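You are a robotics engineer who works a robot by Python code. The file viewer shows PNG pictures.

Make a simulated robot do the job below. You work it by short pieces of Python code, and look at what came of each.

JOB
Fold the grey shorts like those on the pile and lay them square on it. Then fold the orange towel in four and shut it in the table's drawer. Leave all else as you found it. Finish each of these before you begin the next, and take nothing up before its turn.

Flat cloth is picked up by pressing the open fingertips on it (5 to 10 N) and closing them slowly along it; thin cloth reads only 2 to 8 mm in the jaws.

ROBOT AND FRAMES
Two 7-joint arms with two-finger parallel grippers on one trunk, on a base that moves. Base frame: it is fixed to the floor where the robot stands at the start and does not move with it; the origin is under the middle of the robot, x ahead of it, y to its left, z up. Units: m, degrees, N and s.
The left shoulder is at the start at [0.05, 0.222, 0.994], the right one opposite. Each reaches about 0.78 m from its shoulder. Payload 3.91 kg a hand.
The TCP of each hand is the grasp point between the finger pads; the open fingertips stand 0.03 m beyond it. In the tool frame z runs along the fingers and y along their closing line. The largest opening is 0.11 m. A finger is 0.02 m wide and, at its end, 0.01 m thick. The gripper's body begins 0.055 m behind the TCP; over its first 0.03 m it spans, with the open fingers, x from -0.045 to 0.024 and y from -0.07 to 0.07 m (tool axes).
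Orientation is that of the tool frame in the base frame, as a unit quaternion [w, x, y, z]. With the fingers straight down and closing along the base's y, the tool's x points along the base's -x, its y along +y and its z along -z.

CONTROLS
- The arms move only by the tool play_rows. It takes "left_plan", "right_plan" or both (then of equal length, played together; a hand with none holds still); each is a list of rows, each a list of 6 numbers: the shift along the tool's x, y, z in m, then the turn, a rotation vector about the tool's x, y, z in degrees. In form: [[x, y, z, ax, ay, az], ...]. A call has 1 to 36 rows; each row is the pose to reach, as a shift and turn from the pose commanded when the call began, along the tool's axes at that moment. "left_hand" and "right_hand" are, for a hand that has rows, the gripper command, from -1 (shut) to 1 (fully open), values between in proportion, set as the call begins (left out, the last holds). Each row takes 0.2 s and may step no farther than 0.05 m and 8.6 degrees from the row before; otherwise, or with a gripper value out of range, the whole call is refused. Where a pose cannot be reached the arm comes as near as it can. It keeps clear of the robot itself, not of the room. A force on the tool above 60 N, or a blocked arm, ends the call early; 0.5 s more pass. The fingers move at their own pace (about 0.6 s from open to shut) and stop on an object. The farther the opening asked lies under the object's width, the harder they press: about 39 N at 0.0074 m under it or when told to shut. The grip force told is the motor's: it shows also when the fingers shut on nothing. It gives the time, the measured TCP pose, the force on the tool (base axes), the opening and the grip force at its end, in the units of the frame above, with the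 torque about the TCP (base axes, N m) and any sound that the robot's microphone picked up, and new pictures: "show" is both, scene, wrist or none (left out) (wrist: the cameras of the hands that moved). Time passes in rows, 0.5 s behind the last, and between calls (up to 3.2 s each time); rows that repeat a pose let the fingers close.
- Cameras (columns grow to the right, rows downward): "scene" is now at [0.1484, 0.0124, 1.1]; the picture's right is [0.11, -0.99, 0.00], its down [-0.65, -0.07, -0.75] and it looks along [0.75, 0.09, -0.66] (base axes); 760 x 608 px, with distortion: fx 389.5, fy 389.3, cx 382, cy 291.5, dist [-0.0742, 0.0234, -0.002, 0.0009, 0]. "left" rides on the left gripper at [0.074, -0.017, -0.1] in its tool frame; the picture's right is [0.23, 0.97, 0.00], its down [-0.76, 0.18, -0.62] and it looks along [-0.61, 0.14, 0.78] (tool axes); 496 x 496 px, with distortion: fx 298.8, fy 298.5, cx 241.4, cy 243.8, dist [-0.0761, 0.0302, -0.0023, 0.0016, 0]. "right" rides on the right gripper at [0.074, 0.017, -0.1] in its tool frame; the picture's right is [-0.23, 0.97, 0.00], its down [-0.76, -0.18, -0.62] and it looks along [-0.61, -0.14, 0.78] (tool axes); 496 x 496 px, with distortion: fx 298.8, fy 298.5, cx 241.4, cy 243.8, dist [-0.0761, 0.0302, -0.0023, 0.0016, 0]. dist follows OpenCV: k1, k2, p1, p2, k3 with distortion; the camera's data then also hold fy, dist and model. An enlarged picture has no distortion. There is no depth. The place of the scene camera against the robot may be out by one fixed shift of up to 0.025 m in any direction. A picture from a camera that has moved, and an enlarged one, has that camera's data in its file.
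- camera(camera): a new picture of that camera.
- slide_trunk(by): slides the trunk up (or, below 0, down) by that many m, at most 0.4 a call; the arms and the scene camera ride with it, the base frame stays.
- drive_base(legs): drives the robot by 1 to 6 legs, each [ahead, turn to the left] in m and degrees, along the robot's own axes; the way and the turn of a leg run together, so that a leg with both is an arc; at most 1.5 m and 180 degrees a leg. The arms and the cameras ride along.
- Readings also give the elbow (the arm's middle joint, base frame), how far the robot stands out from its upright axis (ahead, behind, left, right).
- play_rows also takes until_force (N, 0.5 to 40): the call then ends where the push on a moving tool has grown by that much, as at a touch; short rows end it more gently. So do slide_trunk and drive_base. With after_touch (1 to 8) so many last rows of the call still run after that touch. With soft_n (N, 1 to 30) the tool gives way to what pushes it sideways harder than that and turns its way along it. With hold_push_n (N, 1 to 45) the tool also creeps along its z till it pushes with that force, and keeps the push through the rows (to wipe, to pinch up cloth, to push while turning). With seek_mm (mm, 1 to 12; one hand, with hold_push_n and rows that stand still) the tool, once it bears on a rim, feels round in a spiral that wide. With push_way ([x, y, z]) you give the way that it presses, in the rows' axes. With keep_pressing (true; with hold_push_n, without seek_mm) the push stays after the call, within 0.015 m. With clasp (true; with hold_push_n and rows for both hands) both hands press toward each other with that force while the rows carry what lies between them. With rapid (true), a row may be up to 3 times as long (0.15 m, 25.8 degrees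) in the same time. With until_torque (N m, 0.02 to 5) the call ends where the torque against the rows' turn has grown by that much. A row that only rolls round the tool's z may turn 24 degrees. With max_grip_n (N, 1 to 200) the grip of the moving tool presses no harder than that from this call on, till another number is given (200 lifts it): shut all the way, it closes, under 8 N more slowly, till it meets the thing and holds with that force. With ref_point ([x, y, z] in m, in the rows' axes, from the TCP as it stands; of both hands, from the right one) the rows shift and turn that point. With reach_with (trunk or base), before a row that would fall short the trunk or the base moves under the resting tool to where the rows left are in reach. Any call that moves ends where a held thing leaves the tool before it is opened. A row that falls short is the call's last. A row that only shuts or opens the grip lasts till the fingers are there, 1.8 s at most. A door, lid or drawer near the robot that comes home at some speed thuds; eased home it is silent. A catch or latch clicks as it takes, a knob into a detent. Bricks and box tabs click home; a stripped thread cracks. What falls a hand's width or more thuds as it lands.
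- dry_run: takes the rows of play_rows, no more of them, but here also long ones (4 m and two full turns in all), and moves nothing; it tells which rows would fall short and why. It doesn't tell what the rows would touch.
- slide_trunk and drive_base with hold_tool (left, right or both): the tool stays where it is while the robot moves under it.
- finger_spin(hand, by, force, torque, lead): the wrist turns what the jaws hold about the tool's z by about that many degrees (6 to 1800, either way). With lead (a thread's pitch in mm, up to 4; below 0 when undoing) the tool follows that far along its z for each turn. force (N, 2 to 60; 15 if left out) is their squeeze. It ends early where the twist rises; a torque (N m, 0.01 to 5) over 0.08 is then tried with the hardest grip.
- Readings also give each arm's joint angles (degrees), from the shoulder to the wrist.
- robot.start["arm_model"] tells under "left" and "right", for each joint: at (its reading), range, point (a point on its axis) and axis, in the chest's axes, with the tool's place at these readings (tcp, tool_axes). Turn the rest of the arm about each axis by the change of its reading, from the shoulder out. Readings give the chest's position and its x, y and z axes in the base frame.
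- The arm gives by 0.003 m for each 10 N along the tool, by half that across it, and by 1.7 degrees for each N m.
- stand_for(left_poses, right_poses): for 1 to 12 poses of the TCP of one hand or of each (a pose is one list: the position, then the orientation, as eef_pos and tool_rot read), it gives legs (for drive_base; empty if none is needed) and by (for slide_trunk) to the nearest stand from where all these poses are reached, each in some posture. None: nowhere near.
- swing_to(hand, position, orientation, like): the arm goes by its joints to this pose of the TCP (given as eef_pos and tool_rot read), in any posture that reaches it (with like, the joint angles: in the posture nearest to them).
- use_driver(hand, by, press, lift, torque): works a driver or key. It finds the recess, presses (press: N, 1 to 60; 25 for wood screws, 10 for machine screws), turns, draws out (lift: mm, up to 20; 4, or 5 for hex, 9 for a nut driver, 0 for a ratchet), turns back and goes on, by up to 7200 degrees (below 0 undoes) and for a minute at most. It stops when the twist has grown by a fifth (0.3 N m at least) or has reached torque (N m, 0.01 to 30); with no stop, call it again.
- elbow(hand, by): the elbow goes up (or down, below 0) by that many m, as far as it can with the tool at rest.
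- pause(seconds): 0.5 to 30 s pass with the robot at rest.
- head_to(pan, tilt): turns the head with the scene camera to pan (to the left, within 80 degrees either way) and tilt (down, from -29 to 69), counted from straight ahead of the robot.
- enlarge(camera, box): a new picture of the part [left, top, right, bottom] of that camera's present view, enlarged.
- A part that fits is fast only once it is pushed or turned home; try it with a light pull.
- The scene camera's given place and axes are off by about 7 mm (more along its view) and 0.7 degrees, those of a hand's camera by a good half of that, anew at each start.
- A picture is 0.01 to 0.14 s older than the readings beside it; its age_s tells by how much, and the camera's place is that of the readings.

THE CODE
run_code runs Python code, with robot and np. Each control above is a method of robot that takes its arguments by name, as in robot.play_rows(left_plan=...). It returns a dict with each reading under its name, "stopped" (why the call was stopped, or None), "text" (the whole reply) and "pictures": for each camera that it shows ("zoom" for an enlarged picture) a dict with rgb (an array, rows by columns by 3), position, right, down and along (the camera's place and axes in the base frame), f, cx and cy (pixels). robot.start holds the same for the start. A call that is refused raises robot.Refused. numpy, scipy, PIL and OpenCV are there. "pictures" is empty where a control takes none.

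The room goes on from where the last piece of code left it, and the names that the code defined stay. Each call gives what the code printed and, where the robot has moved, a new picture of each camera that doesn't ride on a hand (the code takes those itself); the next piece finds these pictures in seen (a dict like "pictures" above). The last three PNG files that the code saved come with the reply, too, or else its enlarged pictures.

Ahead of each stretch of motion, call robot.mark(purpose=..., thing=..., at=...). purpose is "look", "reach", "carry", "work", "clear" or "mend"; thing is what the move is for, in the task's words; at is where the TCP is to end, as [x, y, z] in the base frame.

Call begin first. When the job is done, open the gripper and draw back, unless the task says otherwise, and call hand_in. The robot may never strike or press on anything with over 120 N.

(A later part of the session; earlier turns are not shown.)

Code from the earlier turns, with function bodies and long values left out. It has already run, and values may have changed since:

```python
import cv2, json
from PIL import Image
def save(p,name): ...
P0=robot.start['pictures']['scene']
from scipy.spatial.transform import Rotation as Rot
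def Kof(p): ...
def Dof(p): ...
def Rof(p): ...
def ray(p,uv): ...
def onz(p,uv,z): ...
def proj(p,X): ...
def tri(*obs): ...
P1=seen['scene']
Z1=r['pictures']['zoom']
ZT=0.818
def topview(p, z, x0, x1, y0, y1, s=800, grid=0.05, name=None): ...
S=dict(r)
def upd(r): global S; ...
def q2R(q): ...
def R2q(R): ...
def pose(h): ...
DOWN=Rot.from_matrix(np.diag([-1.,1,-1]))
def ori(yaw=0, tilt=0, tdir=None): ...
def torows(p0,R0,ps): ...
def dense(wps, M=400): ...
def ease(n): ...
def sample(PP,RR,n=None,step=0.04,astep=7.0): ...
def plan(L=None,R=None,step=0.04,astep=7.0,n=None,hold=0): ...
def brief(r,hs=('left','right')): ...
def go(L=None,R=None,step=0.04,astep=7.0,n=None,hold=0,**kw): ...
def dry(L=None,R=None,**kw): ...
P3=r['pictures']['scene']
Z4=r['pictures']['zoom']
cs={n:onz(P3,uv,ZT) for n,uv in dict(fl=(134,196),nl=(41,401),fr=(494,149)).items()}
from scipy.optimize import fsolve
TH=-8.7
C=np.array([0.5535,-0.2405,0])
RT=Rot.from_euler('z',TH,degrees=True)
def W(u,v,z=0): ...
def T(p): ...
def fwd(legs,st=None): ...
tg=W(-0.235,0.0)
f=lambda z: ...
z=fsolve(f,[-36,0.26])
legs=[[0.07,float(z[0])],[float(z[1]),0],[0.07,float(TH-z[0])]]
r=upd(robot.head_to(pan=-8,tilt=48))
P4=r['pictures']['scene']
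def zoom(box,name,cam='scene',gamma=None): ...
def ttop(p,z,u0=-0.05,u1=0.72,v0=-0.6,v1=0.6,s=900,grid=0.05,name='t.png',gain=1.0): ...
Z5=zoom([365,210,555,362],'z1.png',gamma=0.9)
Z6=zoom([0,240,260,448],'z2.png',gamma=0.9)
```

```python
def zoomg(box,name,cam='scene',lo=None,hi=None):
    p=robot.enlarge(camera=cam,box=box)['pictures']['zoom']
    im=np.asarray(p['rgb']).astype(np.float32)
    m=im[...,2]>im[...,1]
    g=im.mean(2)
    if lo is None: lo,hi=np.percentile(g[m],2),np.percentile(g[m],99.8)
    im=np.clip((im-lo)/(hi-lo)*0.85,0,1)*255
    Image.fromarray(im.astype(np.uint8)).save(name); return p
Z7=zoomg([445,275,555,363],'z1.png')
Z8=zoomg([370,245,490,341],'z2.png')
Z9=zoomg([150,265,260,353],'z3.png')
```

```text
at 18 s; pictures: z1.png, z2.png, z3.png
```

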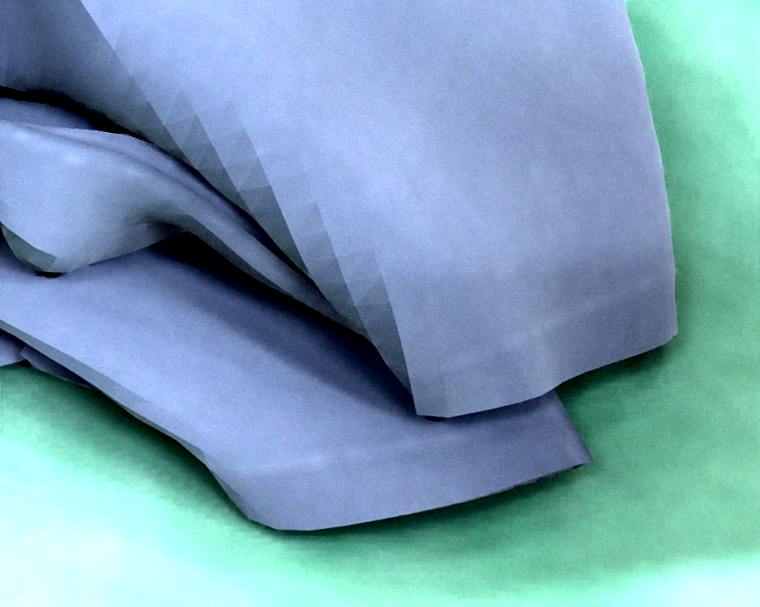

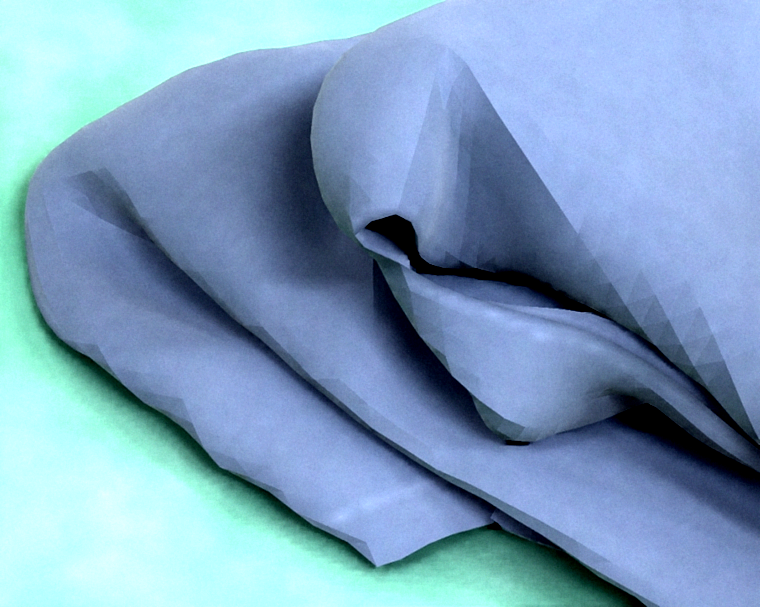

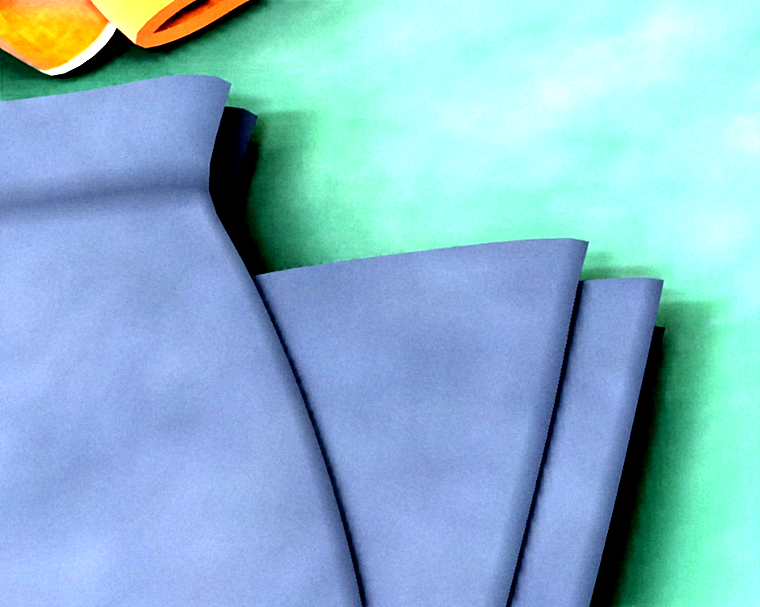

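```python
for n,a,b in [('R',(632,357),(710,455)),('fold',(542,379),(560,500)),('A',(606,392),(661,527)),('B',(351,401),(255,495)),('hole',(343,250),(262,288)),('tip',(472,143),(492,55)),('bump',(402,341),(345,416))]:
    X,e=tri((Z4,a),(Z5,b)); print(n,T(X),e,T(onz(Z5,b,ZT+0.005)))
for n,a,b in [('waistL',(192,284),(228,138)),('waistR',(495,252),(544,108)),('nr',(637,490),(612,487)),('leg1',(650,294),(689,174)),('leg2',(682,307),(720,190))]:
    X,e=tri((Z1,a),(Z6,b)); print(n,T(X),e)
AM=robot.start['arm_model']
def fk(h,q):
    m=AM[h]; R=np.eye(3); t=np.zeros(3); pts=[]
    for i in range(7):
        a=R@np.array(m['axis'][i]); p=R@np.array(m['point'][i])+t; pts.append(p)
        Q=Rot.from_rotvec(a/np.linalg.norm(a)*np.radians(q[i]-m['at'][i])).as_matrix()
        R=Q@R; t=Q@(t-p)+p
    return R@np.array(m['tcp'])+t, R@np.array(m['tool_axes']).T, np.array(pts)
def chest(): return np.array(S['chest position']),np.array(S['chest axes']).T
for h in('left','right'):
    p,R,pts=fk(h,S[h+'_joint angles']); c,A=chest(); print(h,c+A@p,S[h+'_eef_pos'],c+A@pts[3],S[h+'_elbow'])
print(S['chest axes'])
q=np.array(S['left_joint angles']);q[3]=2;p,R,pts=fk('left',q);print(np.linalg.norm(pts[5]-pts[1]))
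```

```text
R [ 0.2386 -0.3106  0.8332] [array([ 4.3, -1. ]), array([-7. ,  0.2])] [ 0.2453 -0.3198  0.823 ]
fold [ 0.2226 -0.2419  0.839 ] [array([ 3.9, -0.5]), array([-6.3, -0.3])] [ 0.2325 -0.252   0.823 ]
A [ 0.2098 -0.2791  0.8315] [array([ 4.1, -0.8]), array([-6.6, -0. ])] [ 0.2147 -0.2864  0.823 ]
B [ 0.2529 -0.132   0.8223] [array([3.2, 0.2]), array([-4.7, -0.9])] [ 0.2517 -0.1335  0.823 ]
hole [ 0.287  -0.1342  0.9057] [array([3.9, 0.4]), array([-6. , -1.2])] [ 0.3614 -0.1615  0.823 ]
tip [ 0.4168 -0.2683  0.8979] [array([ 2.6, -0.2]), array([-4. , -0.2])] [ 0.5067 -0.3164  0.823 ]
bump [ 0.2641 -0.167   0.8523] [array([3.9, 0.1]), array([-6. , -0.9])] [ 0.2855 -0.1791  0.823 ]
waistL [0.428  0.464  0.8359] [array([1.2, 1.1]), array([-1.5, -1. ])]
waistR [0.4265 0.2725 0.8375] [array([2.1, 1.8]), array([-2.4, -1.7])]
nr [0.1559 0.1872 0.841 ] [array([4.5, 2.5]), array([-5.4, -2.4])]
leg1 [0.3562 0.1738 0.8367] [array([2.1, 1.5]), array([-2.4, -1.4])]
leg2 [0.344  0.155  0.8327] [array([1.7, 1.1]), array([-1.9, -1.1])]
left [0.6408 0.0527 1.0197] [0.6407, 0.0527, 1.0198] [0.4893 0.2974 1.2231] [0.489, 0.297, 1.223]
right [ 0.5455 -0.56    0.9999] [0.5456, -0.5601, 1.0001] [ 0.3125 -0.7264  1.2209] [0.312, -0.726, 1.221]
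[[0.9882, -0.1533, 0.0], [0.1533, 0.9882, 0.0], [0.0, 0.0, 1.0]]
0.5861333708382362
at 18 s; pictures: none, as the robot has not moved
```

```python
def fingerboxes(p,R,w):
    out=[]
    for s in(-1,1):
        out.append(np.array([p+R.apply([x,s*y,0.03]) for x,y in[(-.01,w/2),(.01,w/2),(.01,w/2+.01),(-.01,w/2+.01)]]))
    return out
def overlay(P,hands,center,half=30,sc=8):
    im=np.asarray(P['rgb']).astype(np.uint8); im=cv2.copyMakeBorder(im,100,100,100,100,cv2.BORDER_CONSTANT)
    x0,y0=int(center[0]-half),int(center[1]-half)
    c=cv2.resize(im[y0+100:y0+100+2*half,x0+100:x0+100+2*half],None,fx=sc,fy=sc,interpolation=cv2.INTER_CUBIC)
    c=np.clip(c*1.4,0,255).astype(np.uint8)
    for b in hands:
        uv=(proj(P,b)-[x0,y0]+0.5)*sc
        cv2.polylines(c,[uv.astype(np.int32)],True,(255,0,0),1)
    return c
tiles=[]
for P,p,R in[(P0,[0.375,-0.1497,0.8635],DOWN),(P0,[0.3145,0.134,0.9522],DOWN),(P1,[0.3753,-0.1498,1.0933],DOWN)]:
    for b in fingerboxes(np.array(p),R,0.11): tiles.append(overlay(P,[b],proj(P,b).mean(0),25,6))
b=fingerboxes(np.array([0.2694,-0.3199,1.0002]),DOWN,0.11)[1]; tiles.append(overlay(P3,[b],proj(P3,b).mean(0),25,6))
b=fingerboxes(*pose('right'),0.11)[1]; tiles.append(overlay(P4,[b],proj(P4,b).mean(0),25,6))
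b=fingerboxes(*pose('left'),0.11)[0]; tiles.append(overlay(P4,[b],proj(P4,b).mean(0),25,6))
Image.fromarray(np.vstack([np.hstack(tiles[i:i+3]) for i in(0,3,6)])).save('o.png')
```

```text
at 18 s; pictures: o.png
```

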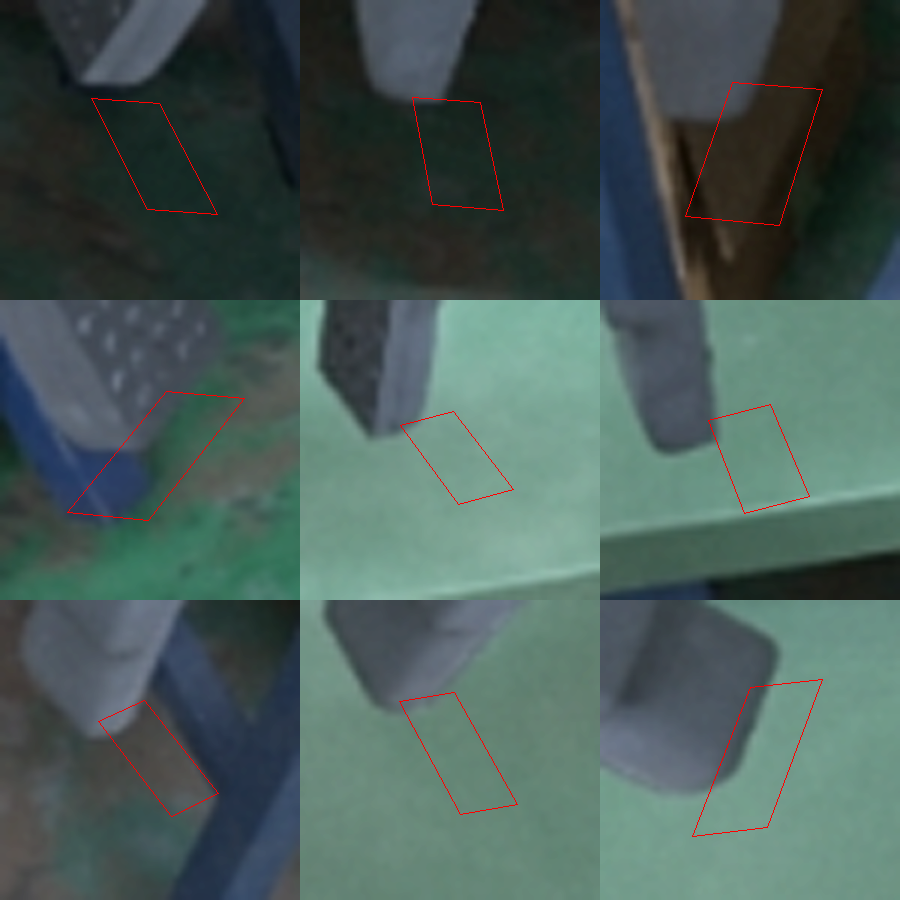

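```python
from scipy.optimize import least_squares
obs=[];k=0
D=[(-11.7,-21.2),(-9.3,-18.2),(-5.3,-17.2),(0.7,-11),(-14.7,-10.7),(-14.8,-9.5),(-14.2,-12),(-13.5,-17),(-4,-6.7)]
L=[]
for P,p,R in[(P0,[0.375,-0.1497,0.8635],DOWN),(P0,[0.3145,0.134,0.9522],DOWN),(P1,[0.3753,-0.1498,1.0933],DOWN)]:
    for b in fingerboxes(np.array(p),R,0.11): L.append((P,b,0))
L.append((P3,fingerboxes(np.array([0.2694,-0.3199,1.0002]),DOWN,0.11)[1],0))
L.append((P4,fingerboxes(*pose('right'),0.11)[1],-8.82)); L.append((P4,fingerboxes(*pose('left'),0.11)[0],-8.82))
for (P,b,hd),d in zip(L,D):
    X=(b[1]+b[2])/2; obs.append((P,hd,X,proj(P,X)[0]+d))
def corr(P,hd,x):
    Q=dict(P); R=Rof(P)
    Q['position']=np.array(P['position'])+Rot.from_euler('z',hd,degrees=True).apply(x[:3])+R.T@x[6:9]
    R2=Rot.from_rotvec(np.radians(x[3:6])).as_matrix()@R
    Q['right'],Q['down'],Q['along']=R2; return Q
pairs=[[(Z4,0,a),(Z5,-8.82,b)] for a,b in[((632,357),(710,455)),((606,392),(661,527)),((351,401),(255,495)),((343,250),(262,288))]]
pairs+=[[(Z1,0,a),(Z6,-8.82,b)] for a,b in[((192,284),(228,138)),((495,252),(544,108)),((650,294),(689,174)),((682,307),(720,190))]]
pairs+=[[(P4,-8.82,(86,210)),(P3,0,(134,196)),(P0,0,(362,90)),(P1,0,(166,187))],[(P4,-8.82,(562,168)),(P3,0,(494,149)),(P1,0,(527,153))]]
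def tri2(o):
    A=np.zeros((3,3));b=np.zeros(3)
    for p,uv in o:
        d=ray(p,uv)[0];M=np.eye(3)-np.outer(d,d);A+=M;b+=M@np.array(p['position'])
    X=np.linalg.solve(A,b); return X,np.concatenate([(proj(p,X)[0]-uv)*390/p['f'] for p,uv in o])
def res(x):
    e=[(proj(corr(P,hd,x),X)[0]-uv)/1.0 for P,hd,X,uv in obs]
    e+=[tri2([(corr(P,hd,x),uv) for P,hd,uv in pr])[1]/0.5 for pr in pairs]
    return np.r_[np.concatenate(e),x[:3]/0.015,x[3:6]/0.5,x[6:9]/0.005]
sol=least_squares(res,np.zeros(9),x_scale=[.01]*3+[1]*3+[.01]*3); XC=sol.x; print(XC,np.round(sol.fun,1))
for pr in pairs: print(T(tri2([(corr(P,hd,XC),uv) for P,hd,uv in pr])[0]))
```

```text
[-0.0173 -0.0075 -0.0071 -0.1334  0.0649 -1.0775  0.0011 -0.0055 -0.0003] [-0.9  1.4 -0.2  1.3 -1.4 -0.4 -0.7 -1.6 -0.2  0.9  1.   0.6  0.9  1.1  2.   0.7  0.8 -3.3 -0.1  0.   0.3  0.  -0.4  0.1  0.6  0.  -0.7 -0.1  1.1  0.2 -0.4
 -0.   0.7  0.1 -0.1 -0.1  0.2  0.1  0.1  0.1 -0.2 -0.1 -0.3 -0.2  0.4  0.2 -0.6 -0.4  0.8  0.5  1.9  0.6 -0.4  0.1 -1.1 -1.3  0.6  0.2  3.4 -0.5  1.4  1.3
 -3.8 -0.8 -1.2 -0.5 -0.5 -0.3  0.1 -2.2  0.2 -1.1 -0.1]
[ 0.2208 -0.319   0.8304]
[ 0.1922 -0.287   0.8293]
[ 0.2345 -0.1402  0.825 ]
[ 0.267  -0.1437  0.9083]
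[0.4148 0.4469 0.8469]
[0.4093 0.257  0.8471]
[0.339  0.1606 0.8445]
[0.3268 0.1423 0.8401]
[0.7027 0.5441 0.8138]
[ 0.6855 -0.5932  0.8091]
at 18 s; pictures: none, as the robot has not moved
```

```python
def heading():
    A=np.array(S['chest axes']); return np.degrees(np.arctan2(-A[0][1],A[0][0]))
def fix(P): return corr(P,heading(),XC)
def O(yaw=0,tilt=0,tdir=None): return RT*ori(yaw,tilt,tdir)
def tipp(u,v,z,R): return (W(u,v,z)-R.apply([0,0,0.03]),R)
def tip(h): p,R=pose(h); return T(p+R.apply([0,0,0.03]))
def gw(w): return float(np.clip(w/0.055-1,-1,1))
def cam(c):
    p=robot.camera(camera=c)['pictures'][c]
    return fix(p) if c=='scene' else p
def mark(purpose,thing,p): robot.mark(purpose=purpose,thing=thing,at=[float(x) for x in p])
print(heading())
RR=O(-80); RL=O(-55,25)
gR=tipp(0.235,-0.300,0.815,RR); gL=tipp(0.255,-0.148,0.815,RL)
hR=(gR[0]-RR.apply([0,0,0.085]),RR); hL=(gL[0]-RL.apply([0,0,0.085]),RL)
_=dry(L=[hL,gL],R=[hR,gR])
mark('reach','grey shorts',hR[0])
r=go(L=[hL],R=[hR],left_hand=gw(0.055),right_hand=gw(0.055))
HL=cam('left');HR=cam('right')
def big(p,name,sc=2,gain=1.0,pts=None):
    im=cv2.resize(np.asarray(p['rgb']).astype(np.uint8),None,fx=sc,fy=sc,interpolation=cv2.INTER_CUBIC)
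    im=np.clip(im*gain,0,255).astype(np.uint8)
    for b in (pts or []):
        uv=((proj(p,b)+0.5)*sc).astype(np.int32)
        if len(uv)>1: cv2.polylines(im,[uv],True,(255,0,0),1)
        else: cv2.circle(im,tuple(int(x) for x in uv[0]),4,(255,255,0),1)
    Image.fromarray(im).save(name)
big(HL,'l.png',pts=fingerboxes(*gL,0.055)+fingerboxes(*pose('left'),S['left_gripper_width']))
big(HR,'r.png',pts=fingerboxes(*gR,0.055)+fingerboxes(*pose('right'),S['right_gripper_width']))
```

```text
8.818036777203401
every row is in reach
t 20.9 stopped None
  left pos [0.7615, -0.3824, 0.9192] F [0.0, 0.3, -0.4] w 0.0554 g 0.1 elb [0.699, -0.03, 1.156] q [77.5, 4.8, -99.8, 82.2, 66.3, -55.4, 30.0]
  right pos [0.7405, -0.5723, 0.9302] F [-1.5, 1.9, -0.7] w 0.0554 g 0.1 elb [0.486, -0.689, 1.19] q [80.1, 55.7, -95.8, 92.3, -96.2, 76.4, -62.6]
  >> left joints allow a turn about the tool's z of: [210.0, -180.0]
  >> right joints allow a turn about the tool's z of: [230.0, -110.0]
at 21 s; pictures: scene, l.png, r.png
```

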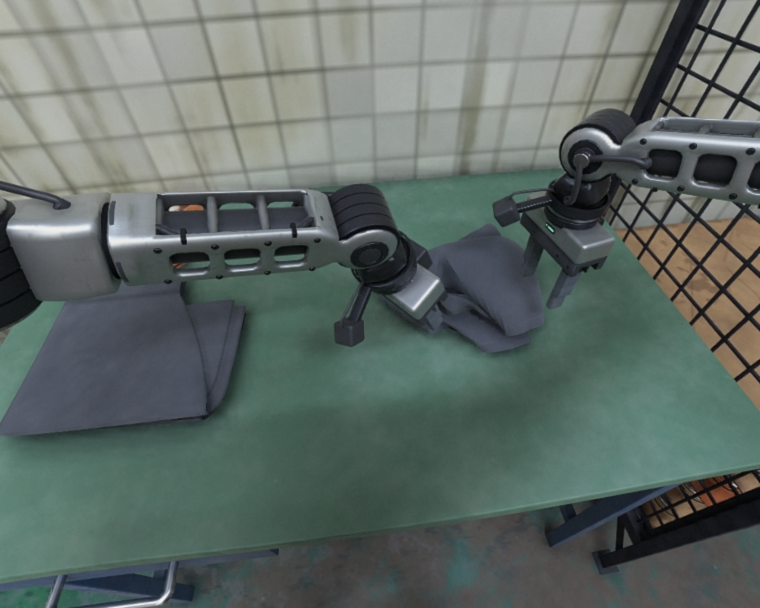

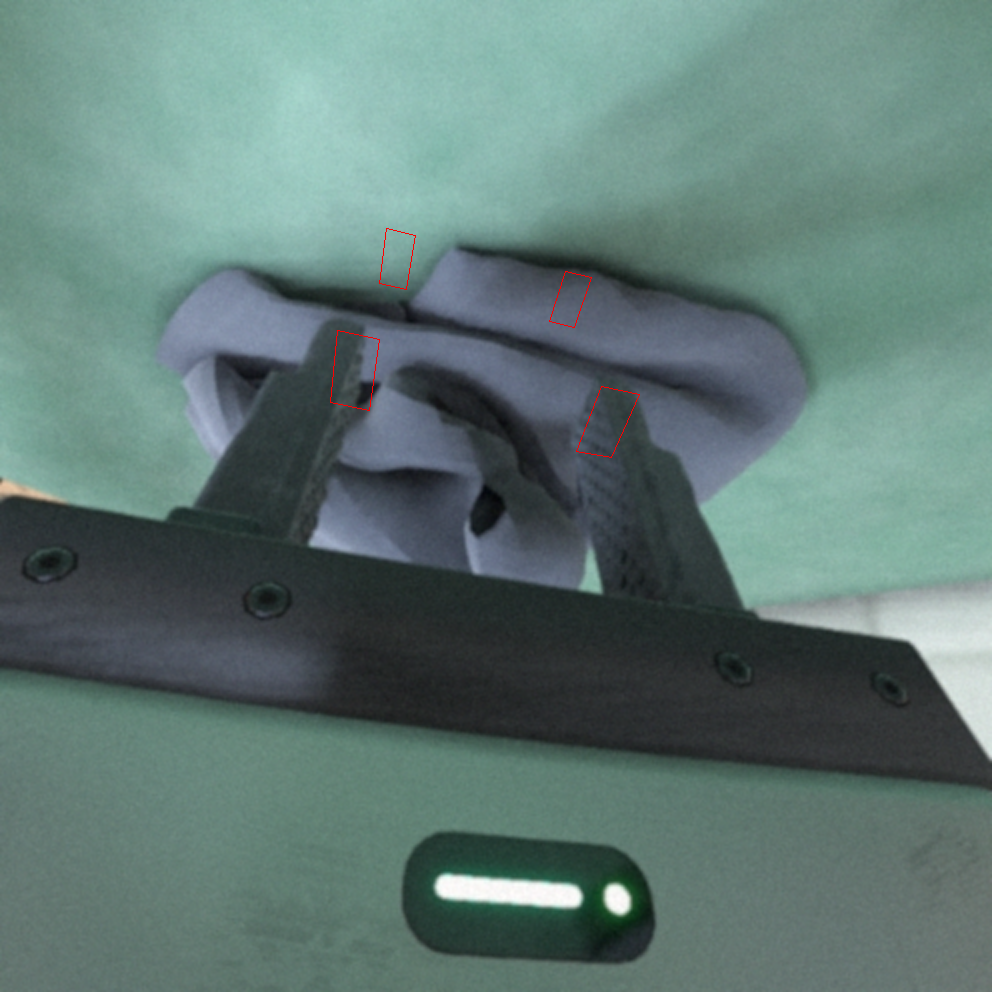

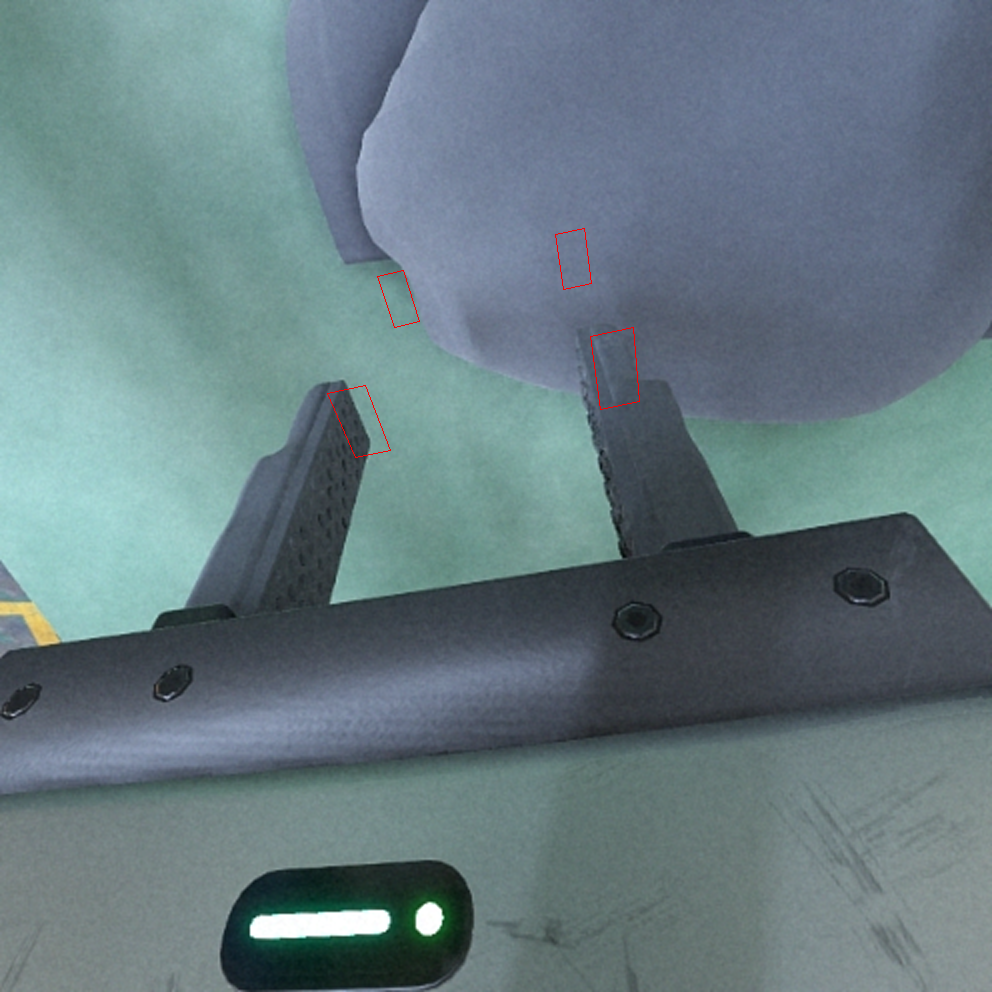

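```python
def heading():
    A=np.array(S['chest axes']); return np.degrees(np.arctan2(A[0][1],A[0][0]))
HC={'left':(0.0027,0.0022),'right':(0.0034,0.002)}
def fixh(p,c):
    Q=dict(p); Q['position']=np.array(p['position'])+HC[c][0]*np.array(p['right'])+HC[c][1]*np.array(p['down']); return Q
def cam(c):
    p=robot.camera(camera=c)['pictures'][c]
    return fix(p) if c=='scene' else fixh(p,c)
HL=fixh(HL,'left');HR=fixh(HR,'right'); Z5c=fix(Z5)
h=lambda uv:(np.array(uv)/2-0.25)
for n,o in dict(B=[(HL,h((456,248))),(Z5c,(255,495))],A=[(HL,h((157,355))),(HR,h((344,263))),(Z5c,(661,527))],A2=[(HL,h((157,355))),(HR,h((344,263)))],R=[(HR,h((428,342))),(Z5c,(710,455))],hole=[(HL,h((485,510))),(Z5c,(262,288))]).items():
    X,e=tri2(o); print(n,T(X),e)
ZR=zoomg([130,60,370,300],'z1.png','right'); ZL=zoomg([60,90,420,330],'z2.png','left')
```

```text
B [ 0.2374 -0.1403  0.8222] [-0.2659 -1.0558  0.0364 -0.3221]
A [ 0.1927 -0.2885  0.8258] [-1.4046  1.9539  2.8015 -3.0035  0.4689  0.99  ]
A2 [ 0.1918 -0.2899  0.8237] [-2.3082 -0.1873  2.4413 -1.4057]
R [ 0.2178 -0.3162  0.8349] [ 0.0648 -0.4041  0.146  -0.0226]
hole [ 0.2683 -0.144   0.9062] [0.9373 0.8679 0.2012 0.3586]
at 21 s; pictures: z1.png, z2.png
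```

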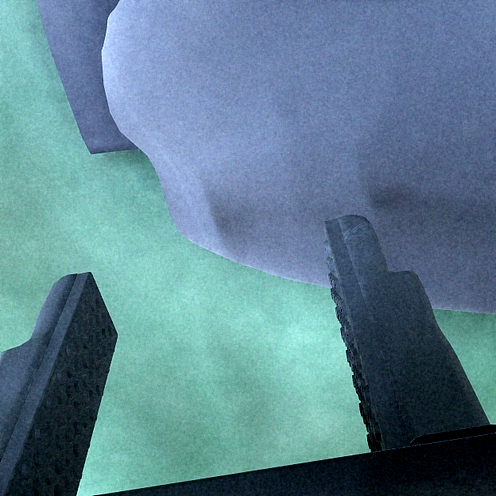

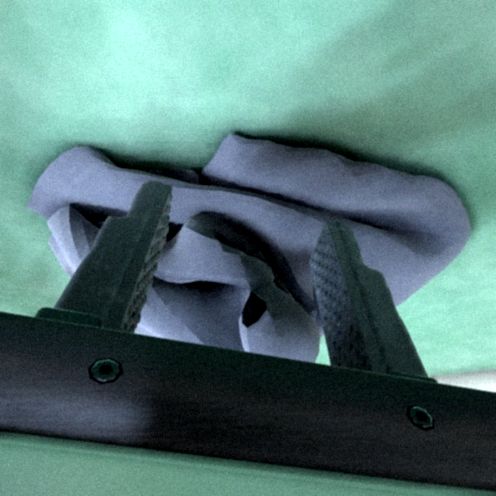

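```python
gR=tipp(0.232,-0.304,0.827,RR); gL=tipp(0.255,-0.145,0.832,RL)
mark('reach','grey shorts',gR[0])
r=go(L=[gL],R=[gR],step=0.025)
Z=[[0,0,0,0,0,0]]
r=upd(robot.play_rows(left_plan=Z*5,right_plan=Z*5,hold_push_n=7)); brief(r); print(tip('left'),tip('right'))
big(cam('left'),'l.png',sc=1.5);big(cam('right'),'r.png',sc=1.5)
```

```text
t 22.7 stopped None
  left pos [0.7786, -0.4101, 0.8599] F [-0.6, -0.3, 0.1] w 0.0554 g 0.1 elb [0.679, -0.071, 1.119] q [70.1, -3.7, -100.8, 63.9, 66.4, -49.5, 21.3]
  right pos [0.7384, -0.5754, 0.862] F [-1.3, 0.2, 11.0] w 0.055 g 0.0 elb [0.491, -0.681, 1.162] q [72.4, 53.1, -97.5, 86.7, -100.3, 67.1, -63.5]
  >> left joints allow a turn about the tool's z of: [190.0, -190.0]
  >> right joints allow a turn about the tool's z of: [240.0, -110.0]
t 24.1 stopped None
  left pos [0.7806, -0.4144, 0.8535] F [-1.3, 1.6, 5.0] w 0.0554 g 0.6 elb [0.675, -0.078, 1.115] q [69.1, -5.1, -100.8, 61.2, 66.3, -48.8, 20.3]
  right pos [0.7381, -0.5755, 0.8628] F [-0.3, 0.9, 6.5] w 0.0554 g 0.1 elb [0.491, -0.681, 1.163] q [72.4, 53.1, -97.5, 86.7, -100.2, 67.4, -63.5]
  >> left joints allow a turn about the tool's z of: [190.0, -180.0]
  >> right joints allow a turn about the tool's z of: [240.0, -110.0]
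[ 0.2583 -0.1479  0.8264] [ 0.2336 -0.3031  0.8328]
at 25 s; pictures: scene, l.png, r.png
```

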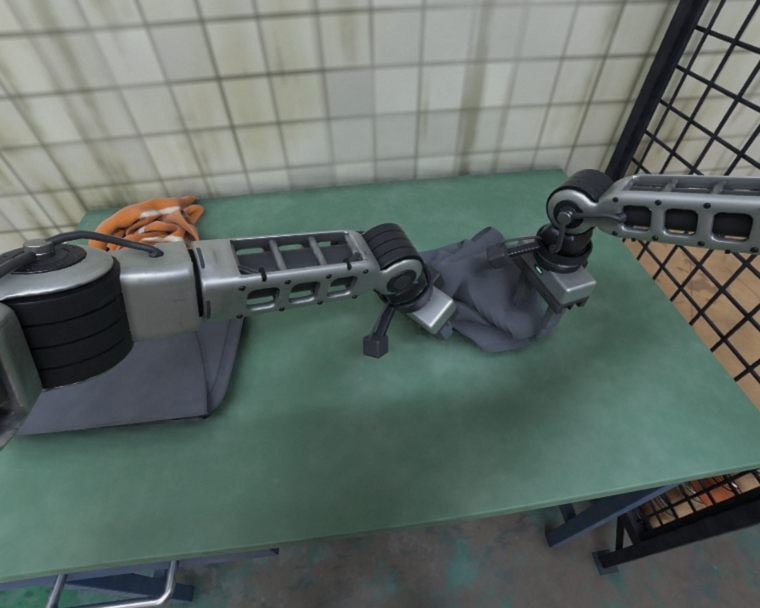

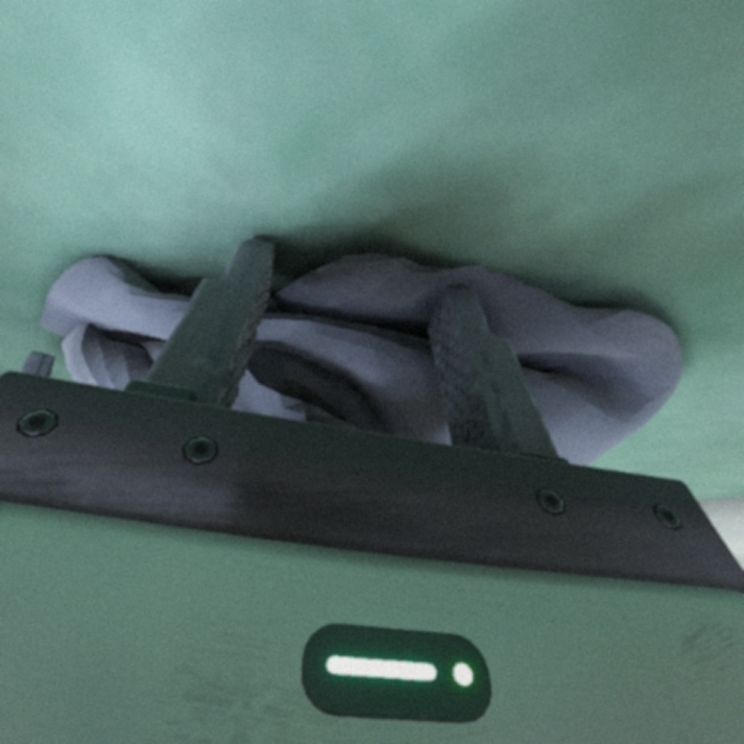

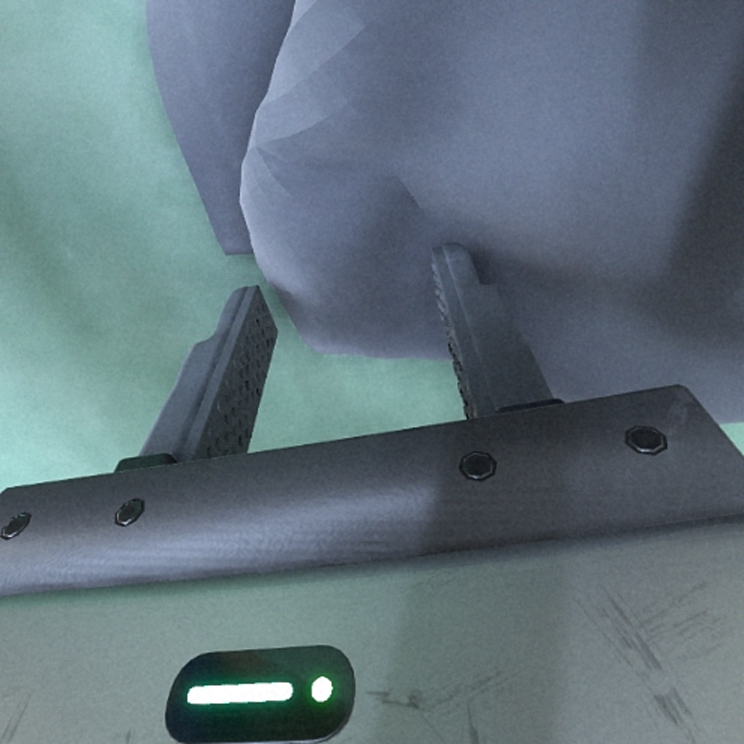

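```python
mark('reach','grey shorts',gR[0])
r=upd(robot.play_rows(left_plan=Z*6,right_plan=Z*6,hold_push_n=6,left_hand=-1,right_hand=-1,max_grip_n=35)); brief(r); print(tip('left'),tip('right'))
big(cam('left'),'l.png',sc=1.5);big(cam('right'),'r.png',sc=1.5)
```

```text
t 27.4 stopped None
  left pos [0.7818, -0.4149, 0.8538] F [1.7, 0.5, 6.1] w 0.0039 g 32.8 elb [0.675, -0.079, 1.115] q [69.1, -5.2, -100.6, 60.7, 66.8, -48.9, 19.2]
  right pos [0.7377, -0.5758, 0.8585] F [-2.1, -0.8, 8.4] w 0.0047 g 34.3 elb [0.493, -0.68, 1.161] q [72.0, 52.5, -97.6, 85.9, -100.1, 67.5, -63.8]
  >> left joints allow a turn about the tool's z of: [190.0, -180.0]
  >> right joints allow a turn about the tool's z of: [240.0, -110.0]
[ 0.2594 -0.1482  0.8266] [ 0.2329 -0.3036  0.8285]
at 28 s; pictures: scene, l.png, r.png
```

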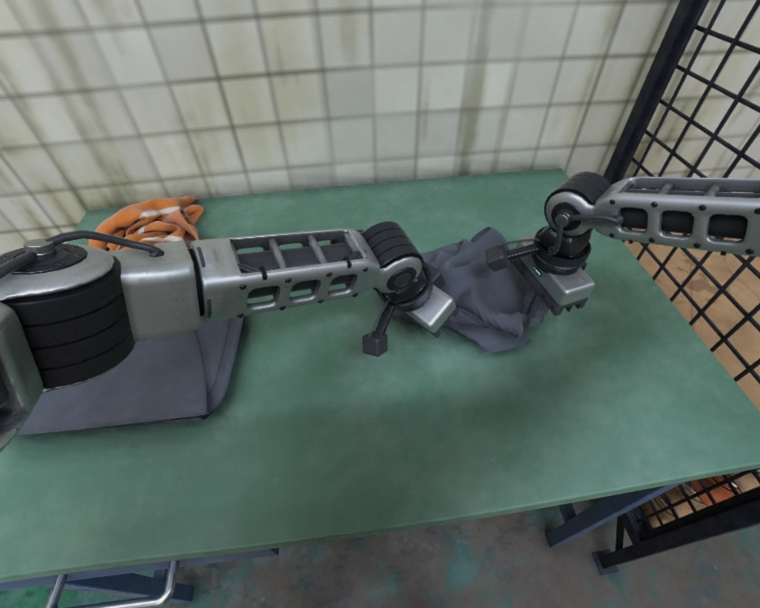

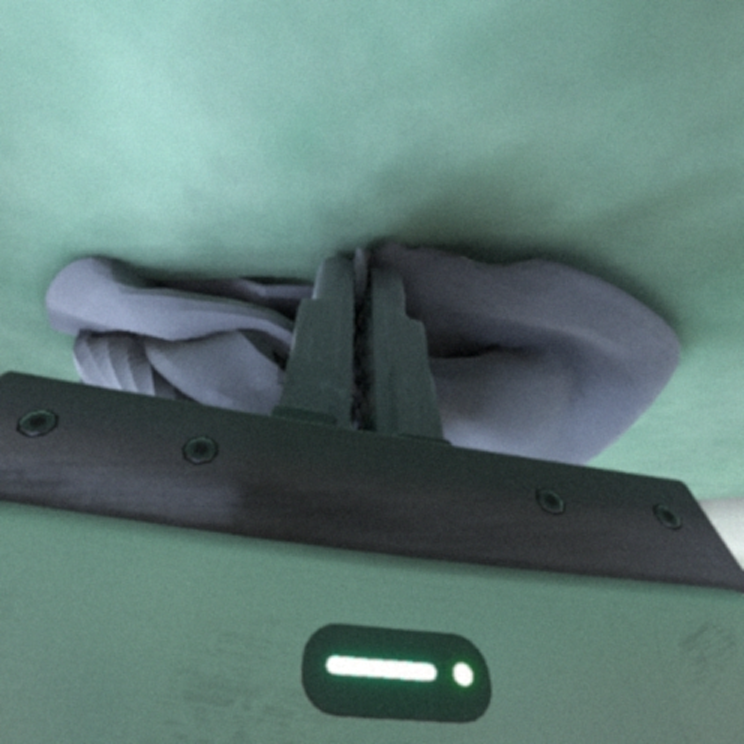

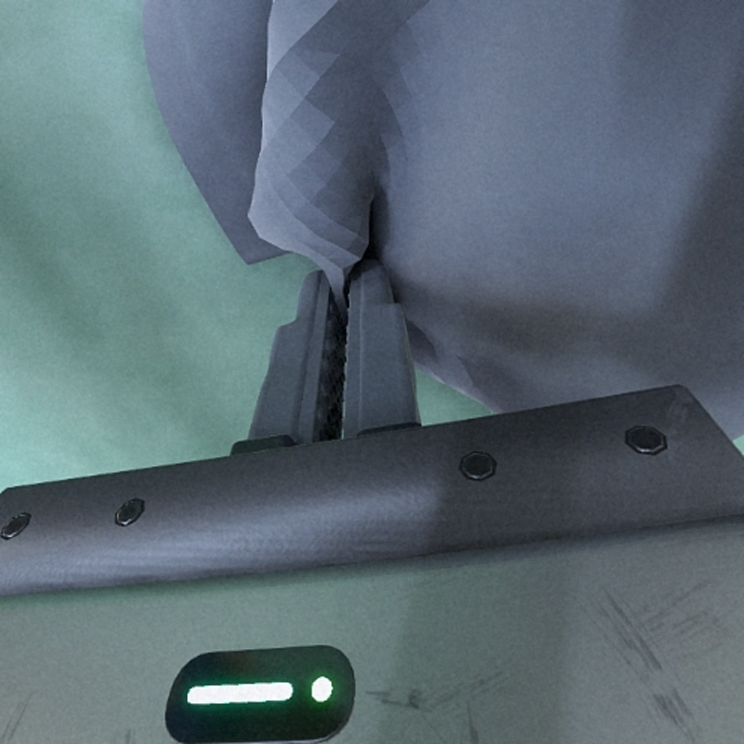

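```python
RL2=O(-80,0);RR2=O(-90)
L=[tipp(0.235,-0.10,0.90,O(-60,20)),tipp(0.22,0.0,1.12,RL2)]
R_=[tipp(0.225,-0.305,0.92,RR),tipp(0.22,-0.28,1.12,RR2)]
mark('work','grey shorts',R_[-1][0])
r=go(L=L,R=R_,step=0.03)
big(cam('left'),'l.png',sc=1.5);big(cam('right'),'r.png',sc=1.5)
```

```text
t 31.5 stopped None
  left pos [0.7716, -0.274, 1.1453] F [0.6, -0.6, -0.1] w 0.0027 g 30.2 elb [0.702, 0.002, 1.289] q [102.6, 11.0, -85.8, 80.6, 101.5, -98.5, -8.7]
  right pos [0.7285, -0.5516, 1.1469] F [0.3, 1.3, -2.4] w 0.0047 g 34.0 elb [0.486, -0.689, 1.262] q [101.4, 55.6, -84.0, 96.4, -81.5, 104.5, -47.9]
  >> left joints allow a turn about the tool's z of: [160.0, -210.0]
  >> right joints allow a turn about the tool's z of: [220.0, -120.0]
at 32 s; pictures: scene, l.png, r.png
```

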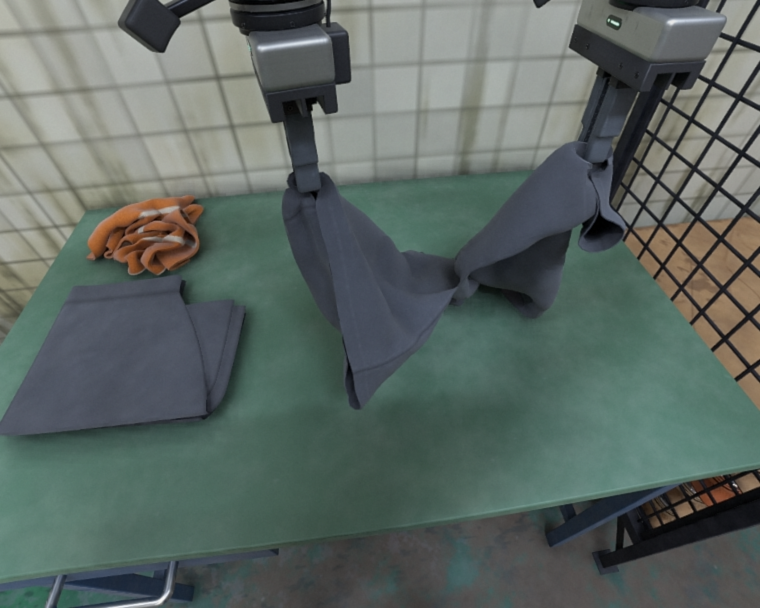

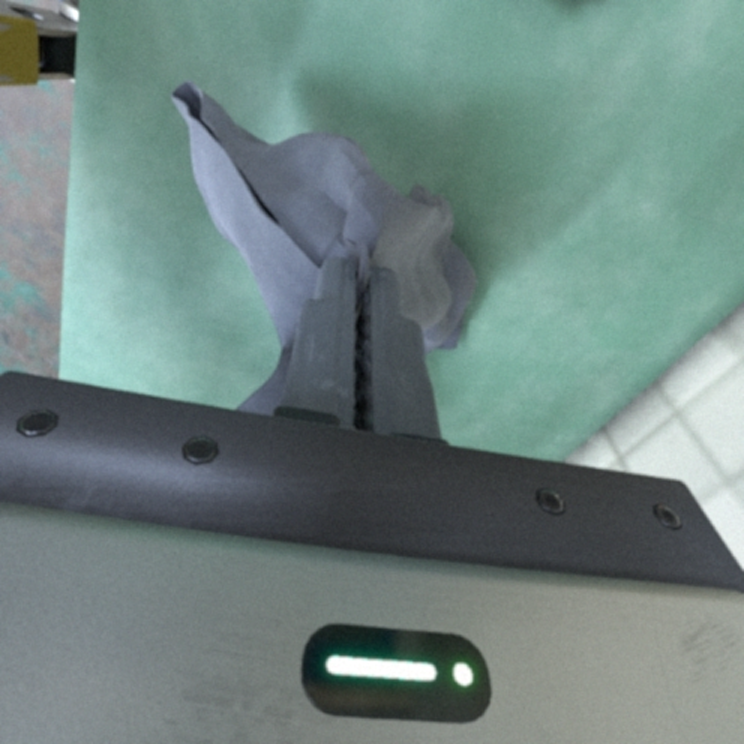

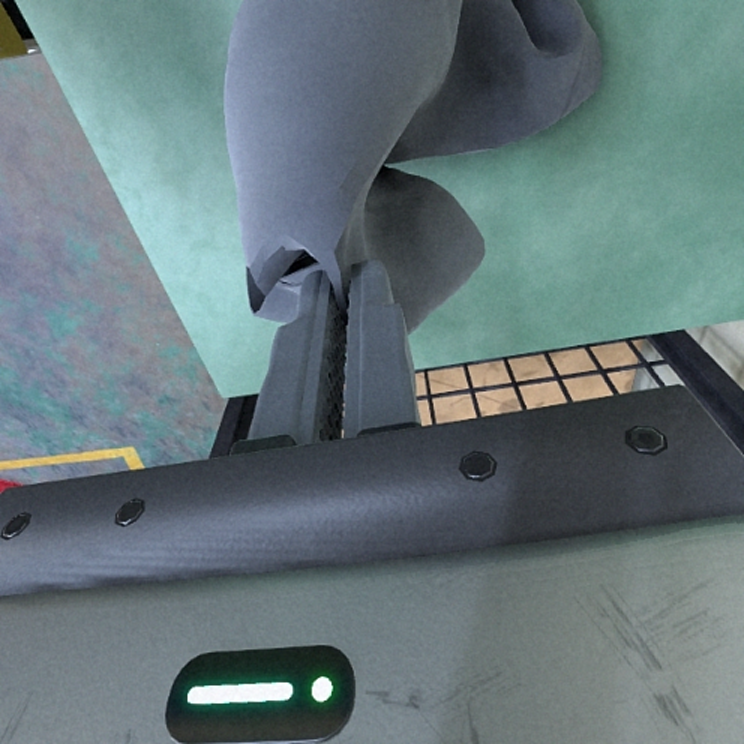

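```python
Za=zoomg([270,125,640,421],'z1.png'); Zb=zoomg([395,205,575,349],'z2.png'); Zc=zoomg([510,130,660,270],'z3.png')
```

```text
at 32 s; pictures: z1.png, z2.png, z3.png
```

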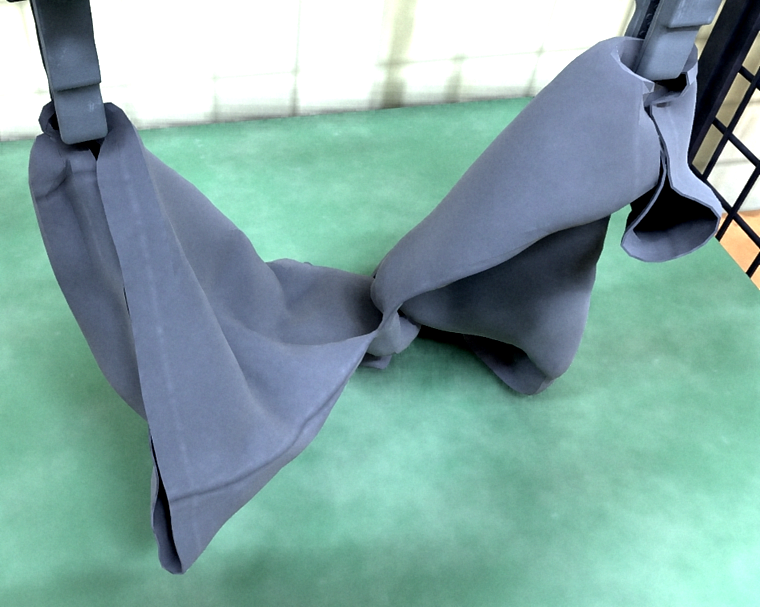

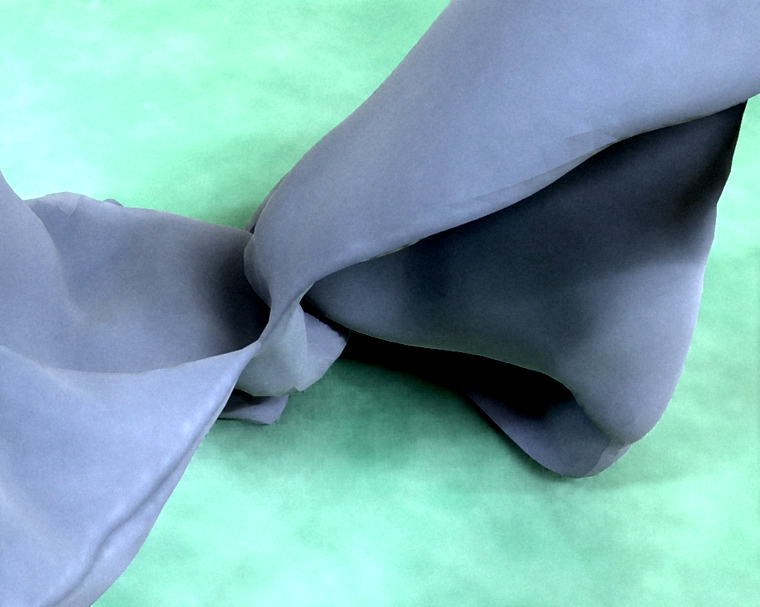

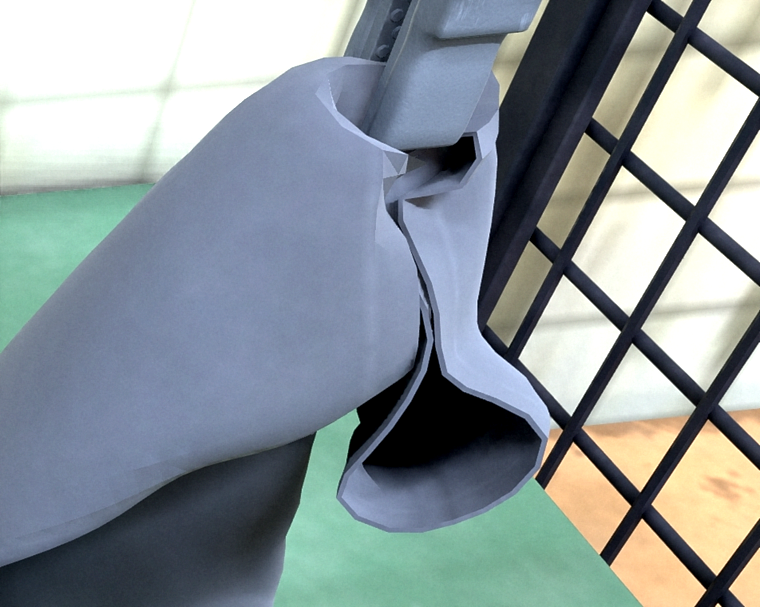

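```python
L=[tipp(0.20,0.05,1.24,O(-85,8,0)),tipp(0.17,0.11,1.35,O(-90,20,0))]
R_=[tipp(0.20,-0.31,1.24,O(-90,8,0)),tipp(0.17,-0.35,1.35,O(-90,20,0))]
_=dry(L=L,R=R_)
mark('work','grey shorts',R_[-1][0])
r=go(L=L,R=R_,step=0.035); print(T(S['right_elbow']))
```

```text
every row is in reach
t 34.6 stopped None
  left pos [0.7289, -0.1557, 1.378] F [0.2, -1.8, -1.5] w 0.0027 g 30.0 elb [0.598, 0.106, 1.435] q [141.4, 28.5, -91.3, 88.6, 117.9, -104.3, -26.6]
  right pos [0.6582, -0.6108, 1.3777] F [0.7, 2.6, -3.4] w 0.0043 g 33.1 elb [0.401, -0.688, 1.361] q [145.8, 59.6, -97.5, 87.4, -72.0, 114.2, -59.5]
  >> left joints allow a turn about the tool's z of: [150.0, -210.0]
  >> right joints allow a turn about the tool's z of: [230.0, -110.0]
[-0.0831 -0.4654  1.361 ]
at 35 s; pictures: scene
```

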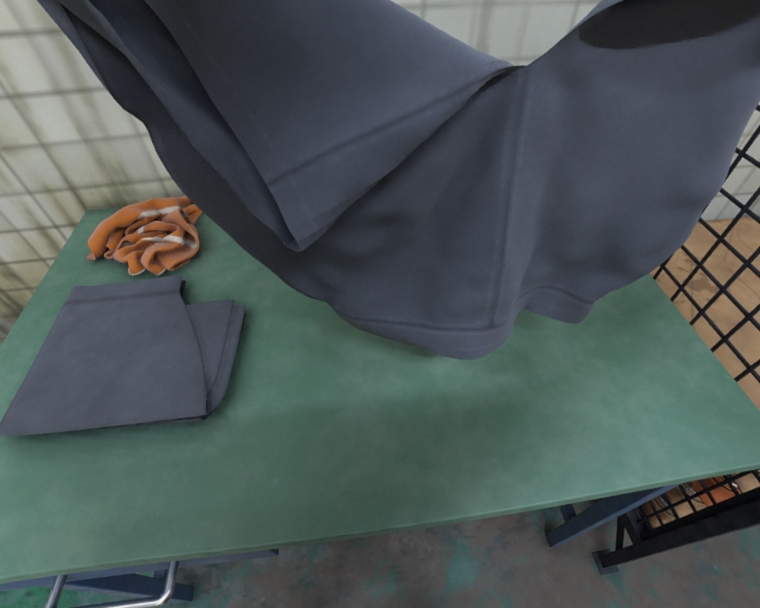

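```python
P5=cam('scene'); Za=fix(zoomg([280,220,660,400],'z1.png')); HL=cam('left');HR=cam('right'); big(HL,'l.png',sc=1.5);big(HR,'r.png',sc=1.5)
for uv in [(465,358),(578,322),(335,305),(497,328),(522,68),(298,250)]:
    d=RT.inv().apply(ray(P5,uv)[0]); o=T(P5['position']); print(uv,[np.round(o+d*(u-o[0])/d[0],3) for u in(0.12,0.17,0.22)])
```

```text
(465, 358) [array([ 0.12 , -0.145,  0.936]), array([ 0.17 , -0.173,  0.851]), array([ 0.22 , -0.201,  0.766])]
(578, 322) [array([ 0.12 , -0.268,  0.976]), array([ 0.17 , -0.324,  0.9  ]), array([ 0.22 , -0.38 ,  0.824])]
(335, 305) [array([ 0.12 , -0.01 ,  1.056]), array([ 0.17 , -0.007,  0.998]), array([ 0.22 , -0.005,  0.94 ])]
(497, 328) [array([ 0.12 , -0.172,  0.987]), array([ 0.17 , -0.206,  0.913]), array([ 0.22, -0.24,  0.84])]
(522, 68) [array([ 0.12 , -0.133,  1.239]), array([ 0.17 , -0.159,  1.222]), array([ 0.22 , -0.184,  1.205])]
(298, 250) [array([0.12 , 0.011, 1.123]), array([0.17 , 0.018, 1.08 ]), array([0.22 , 0.025, 1.037])]
at 39 s; pictures: z1.png, l.png, r.png
```

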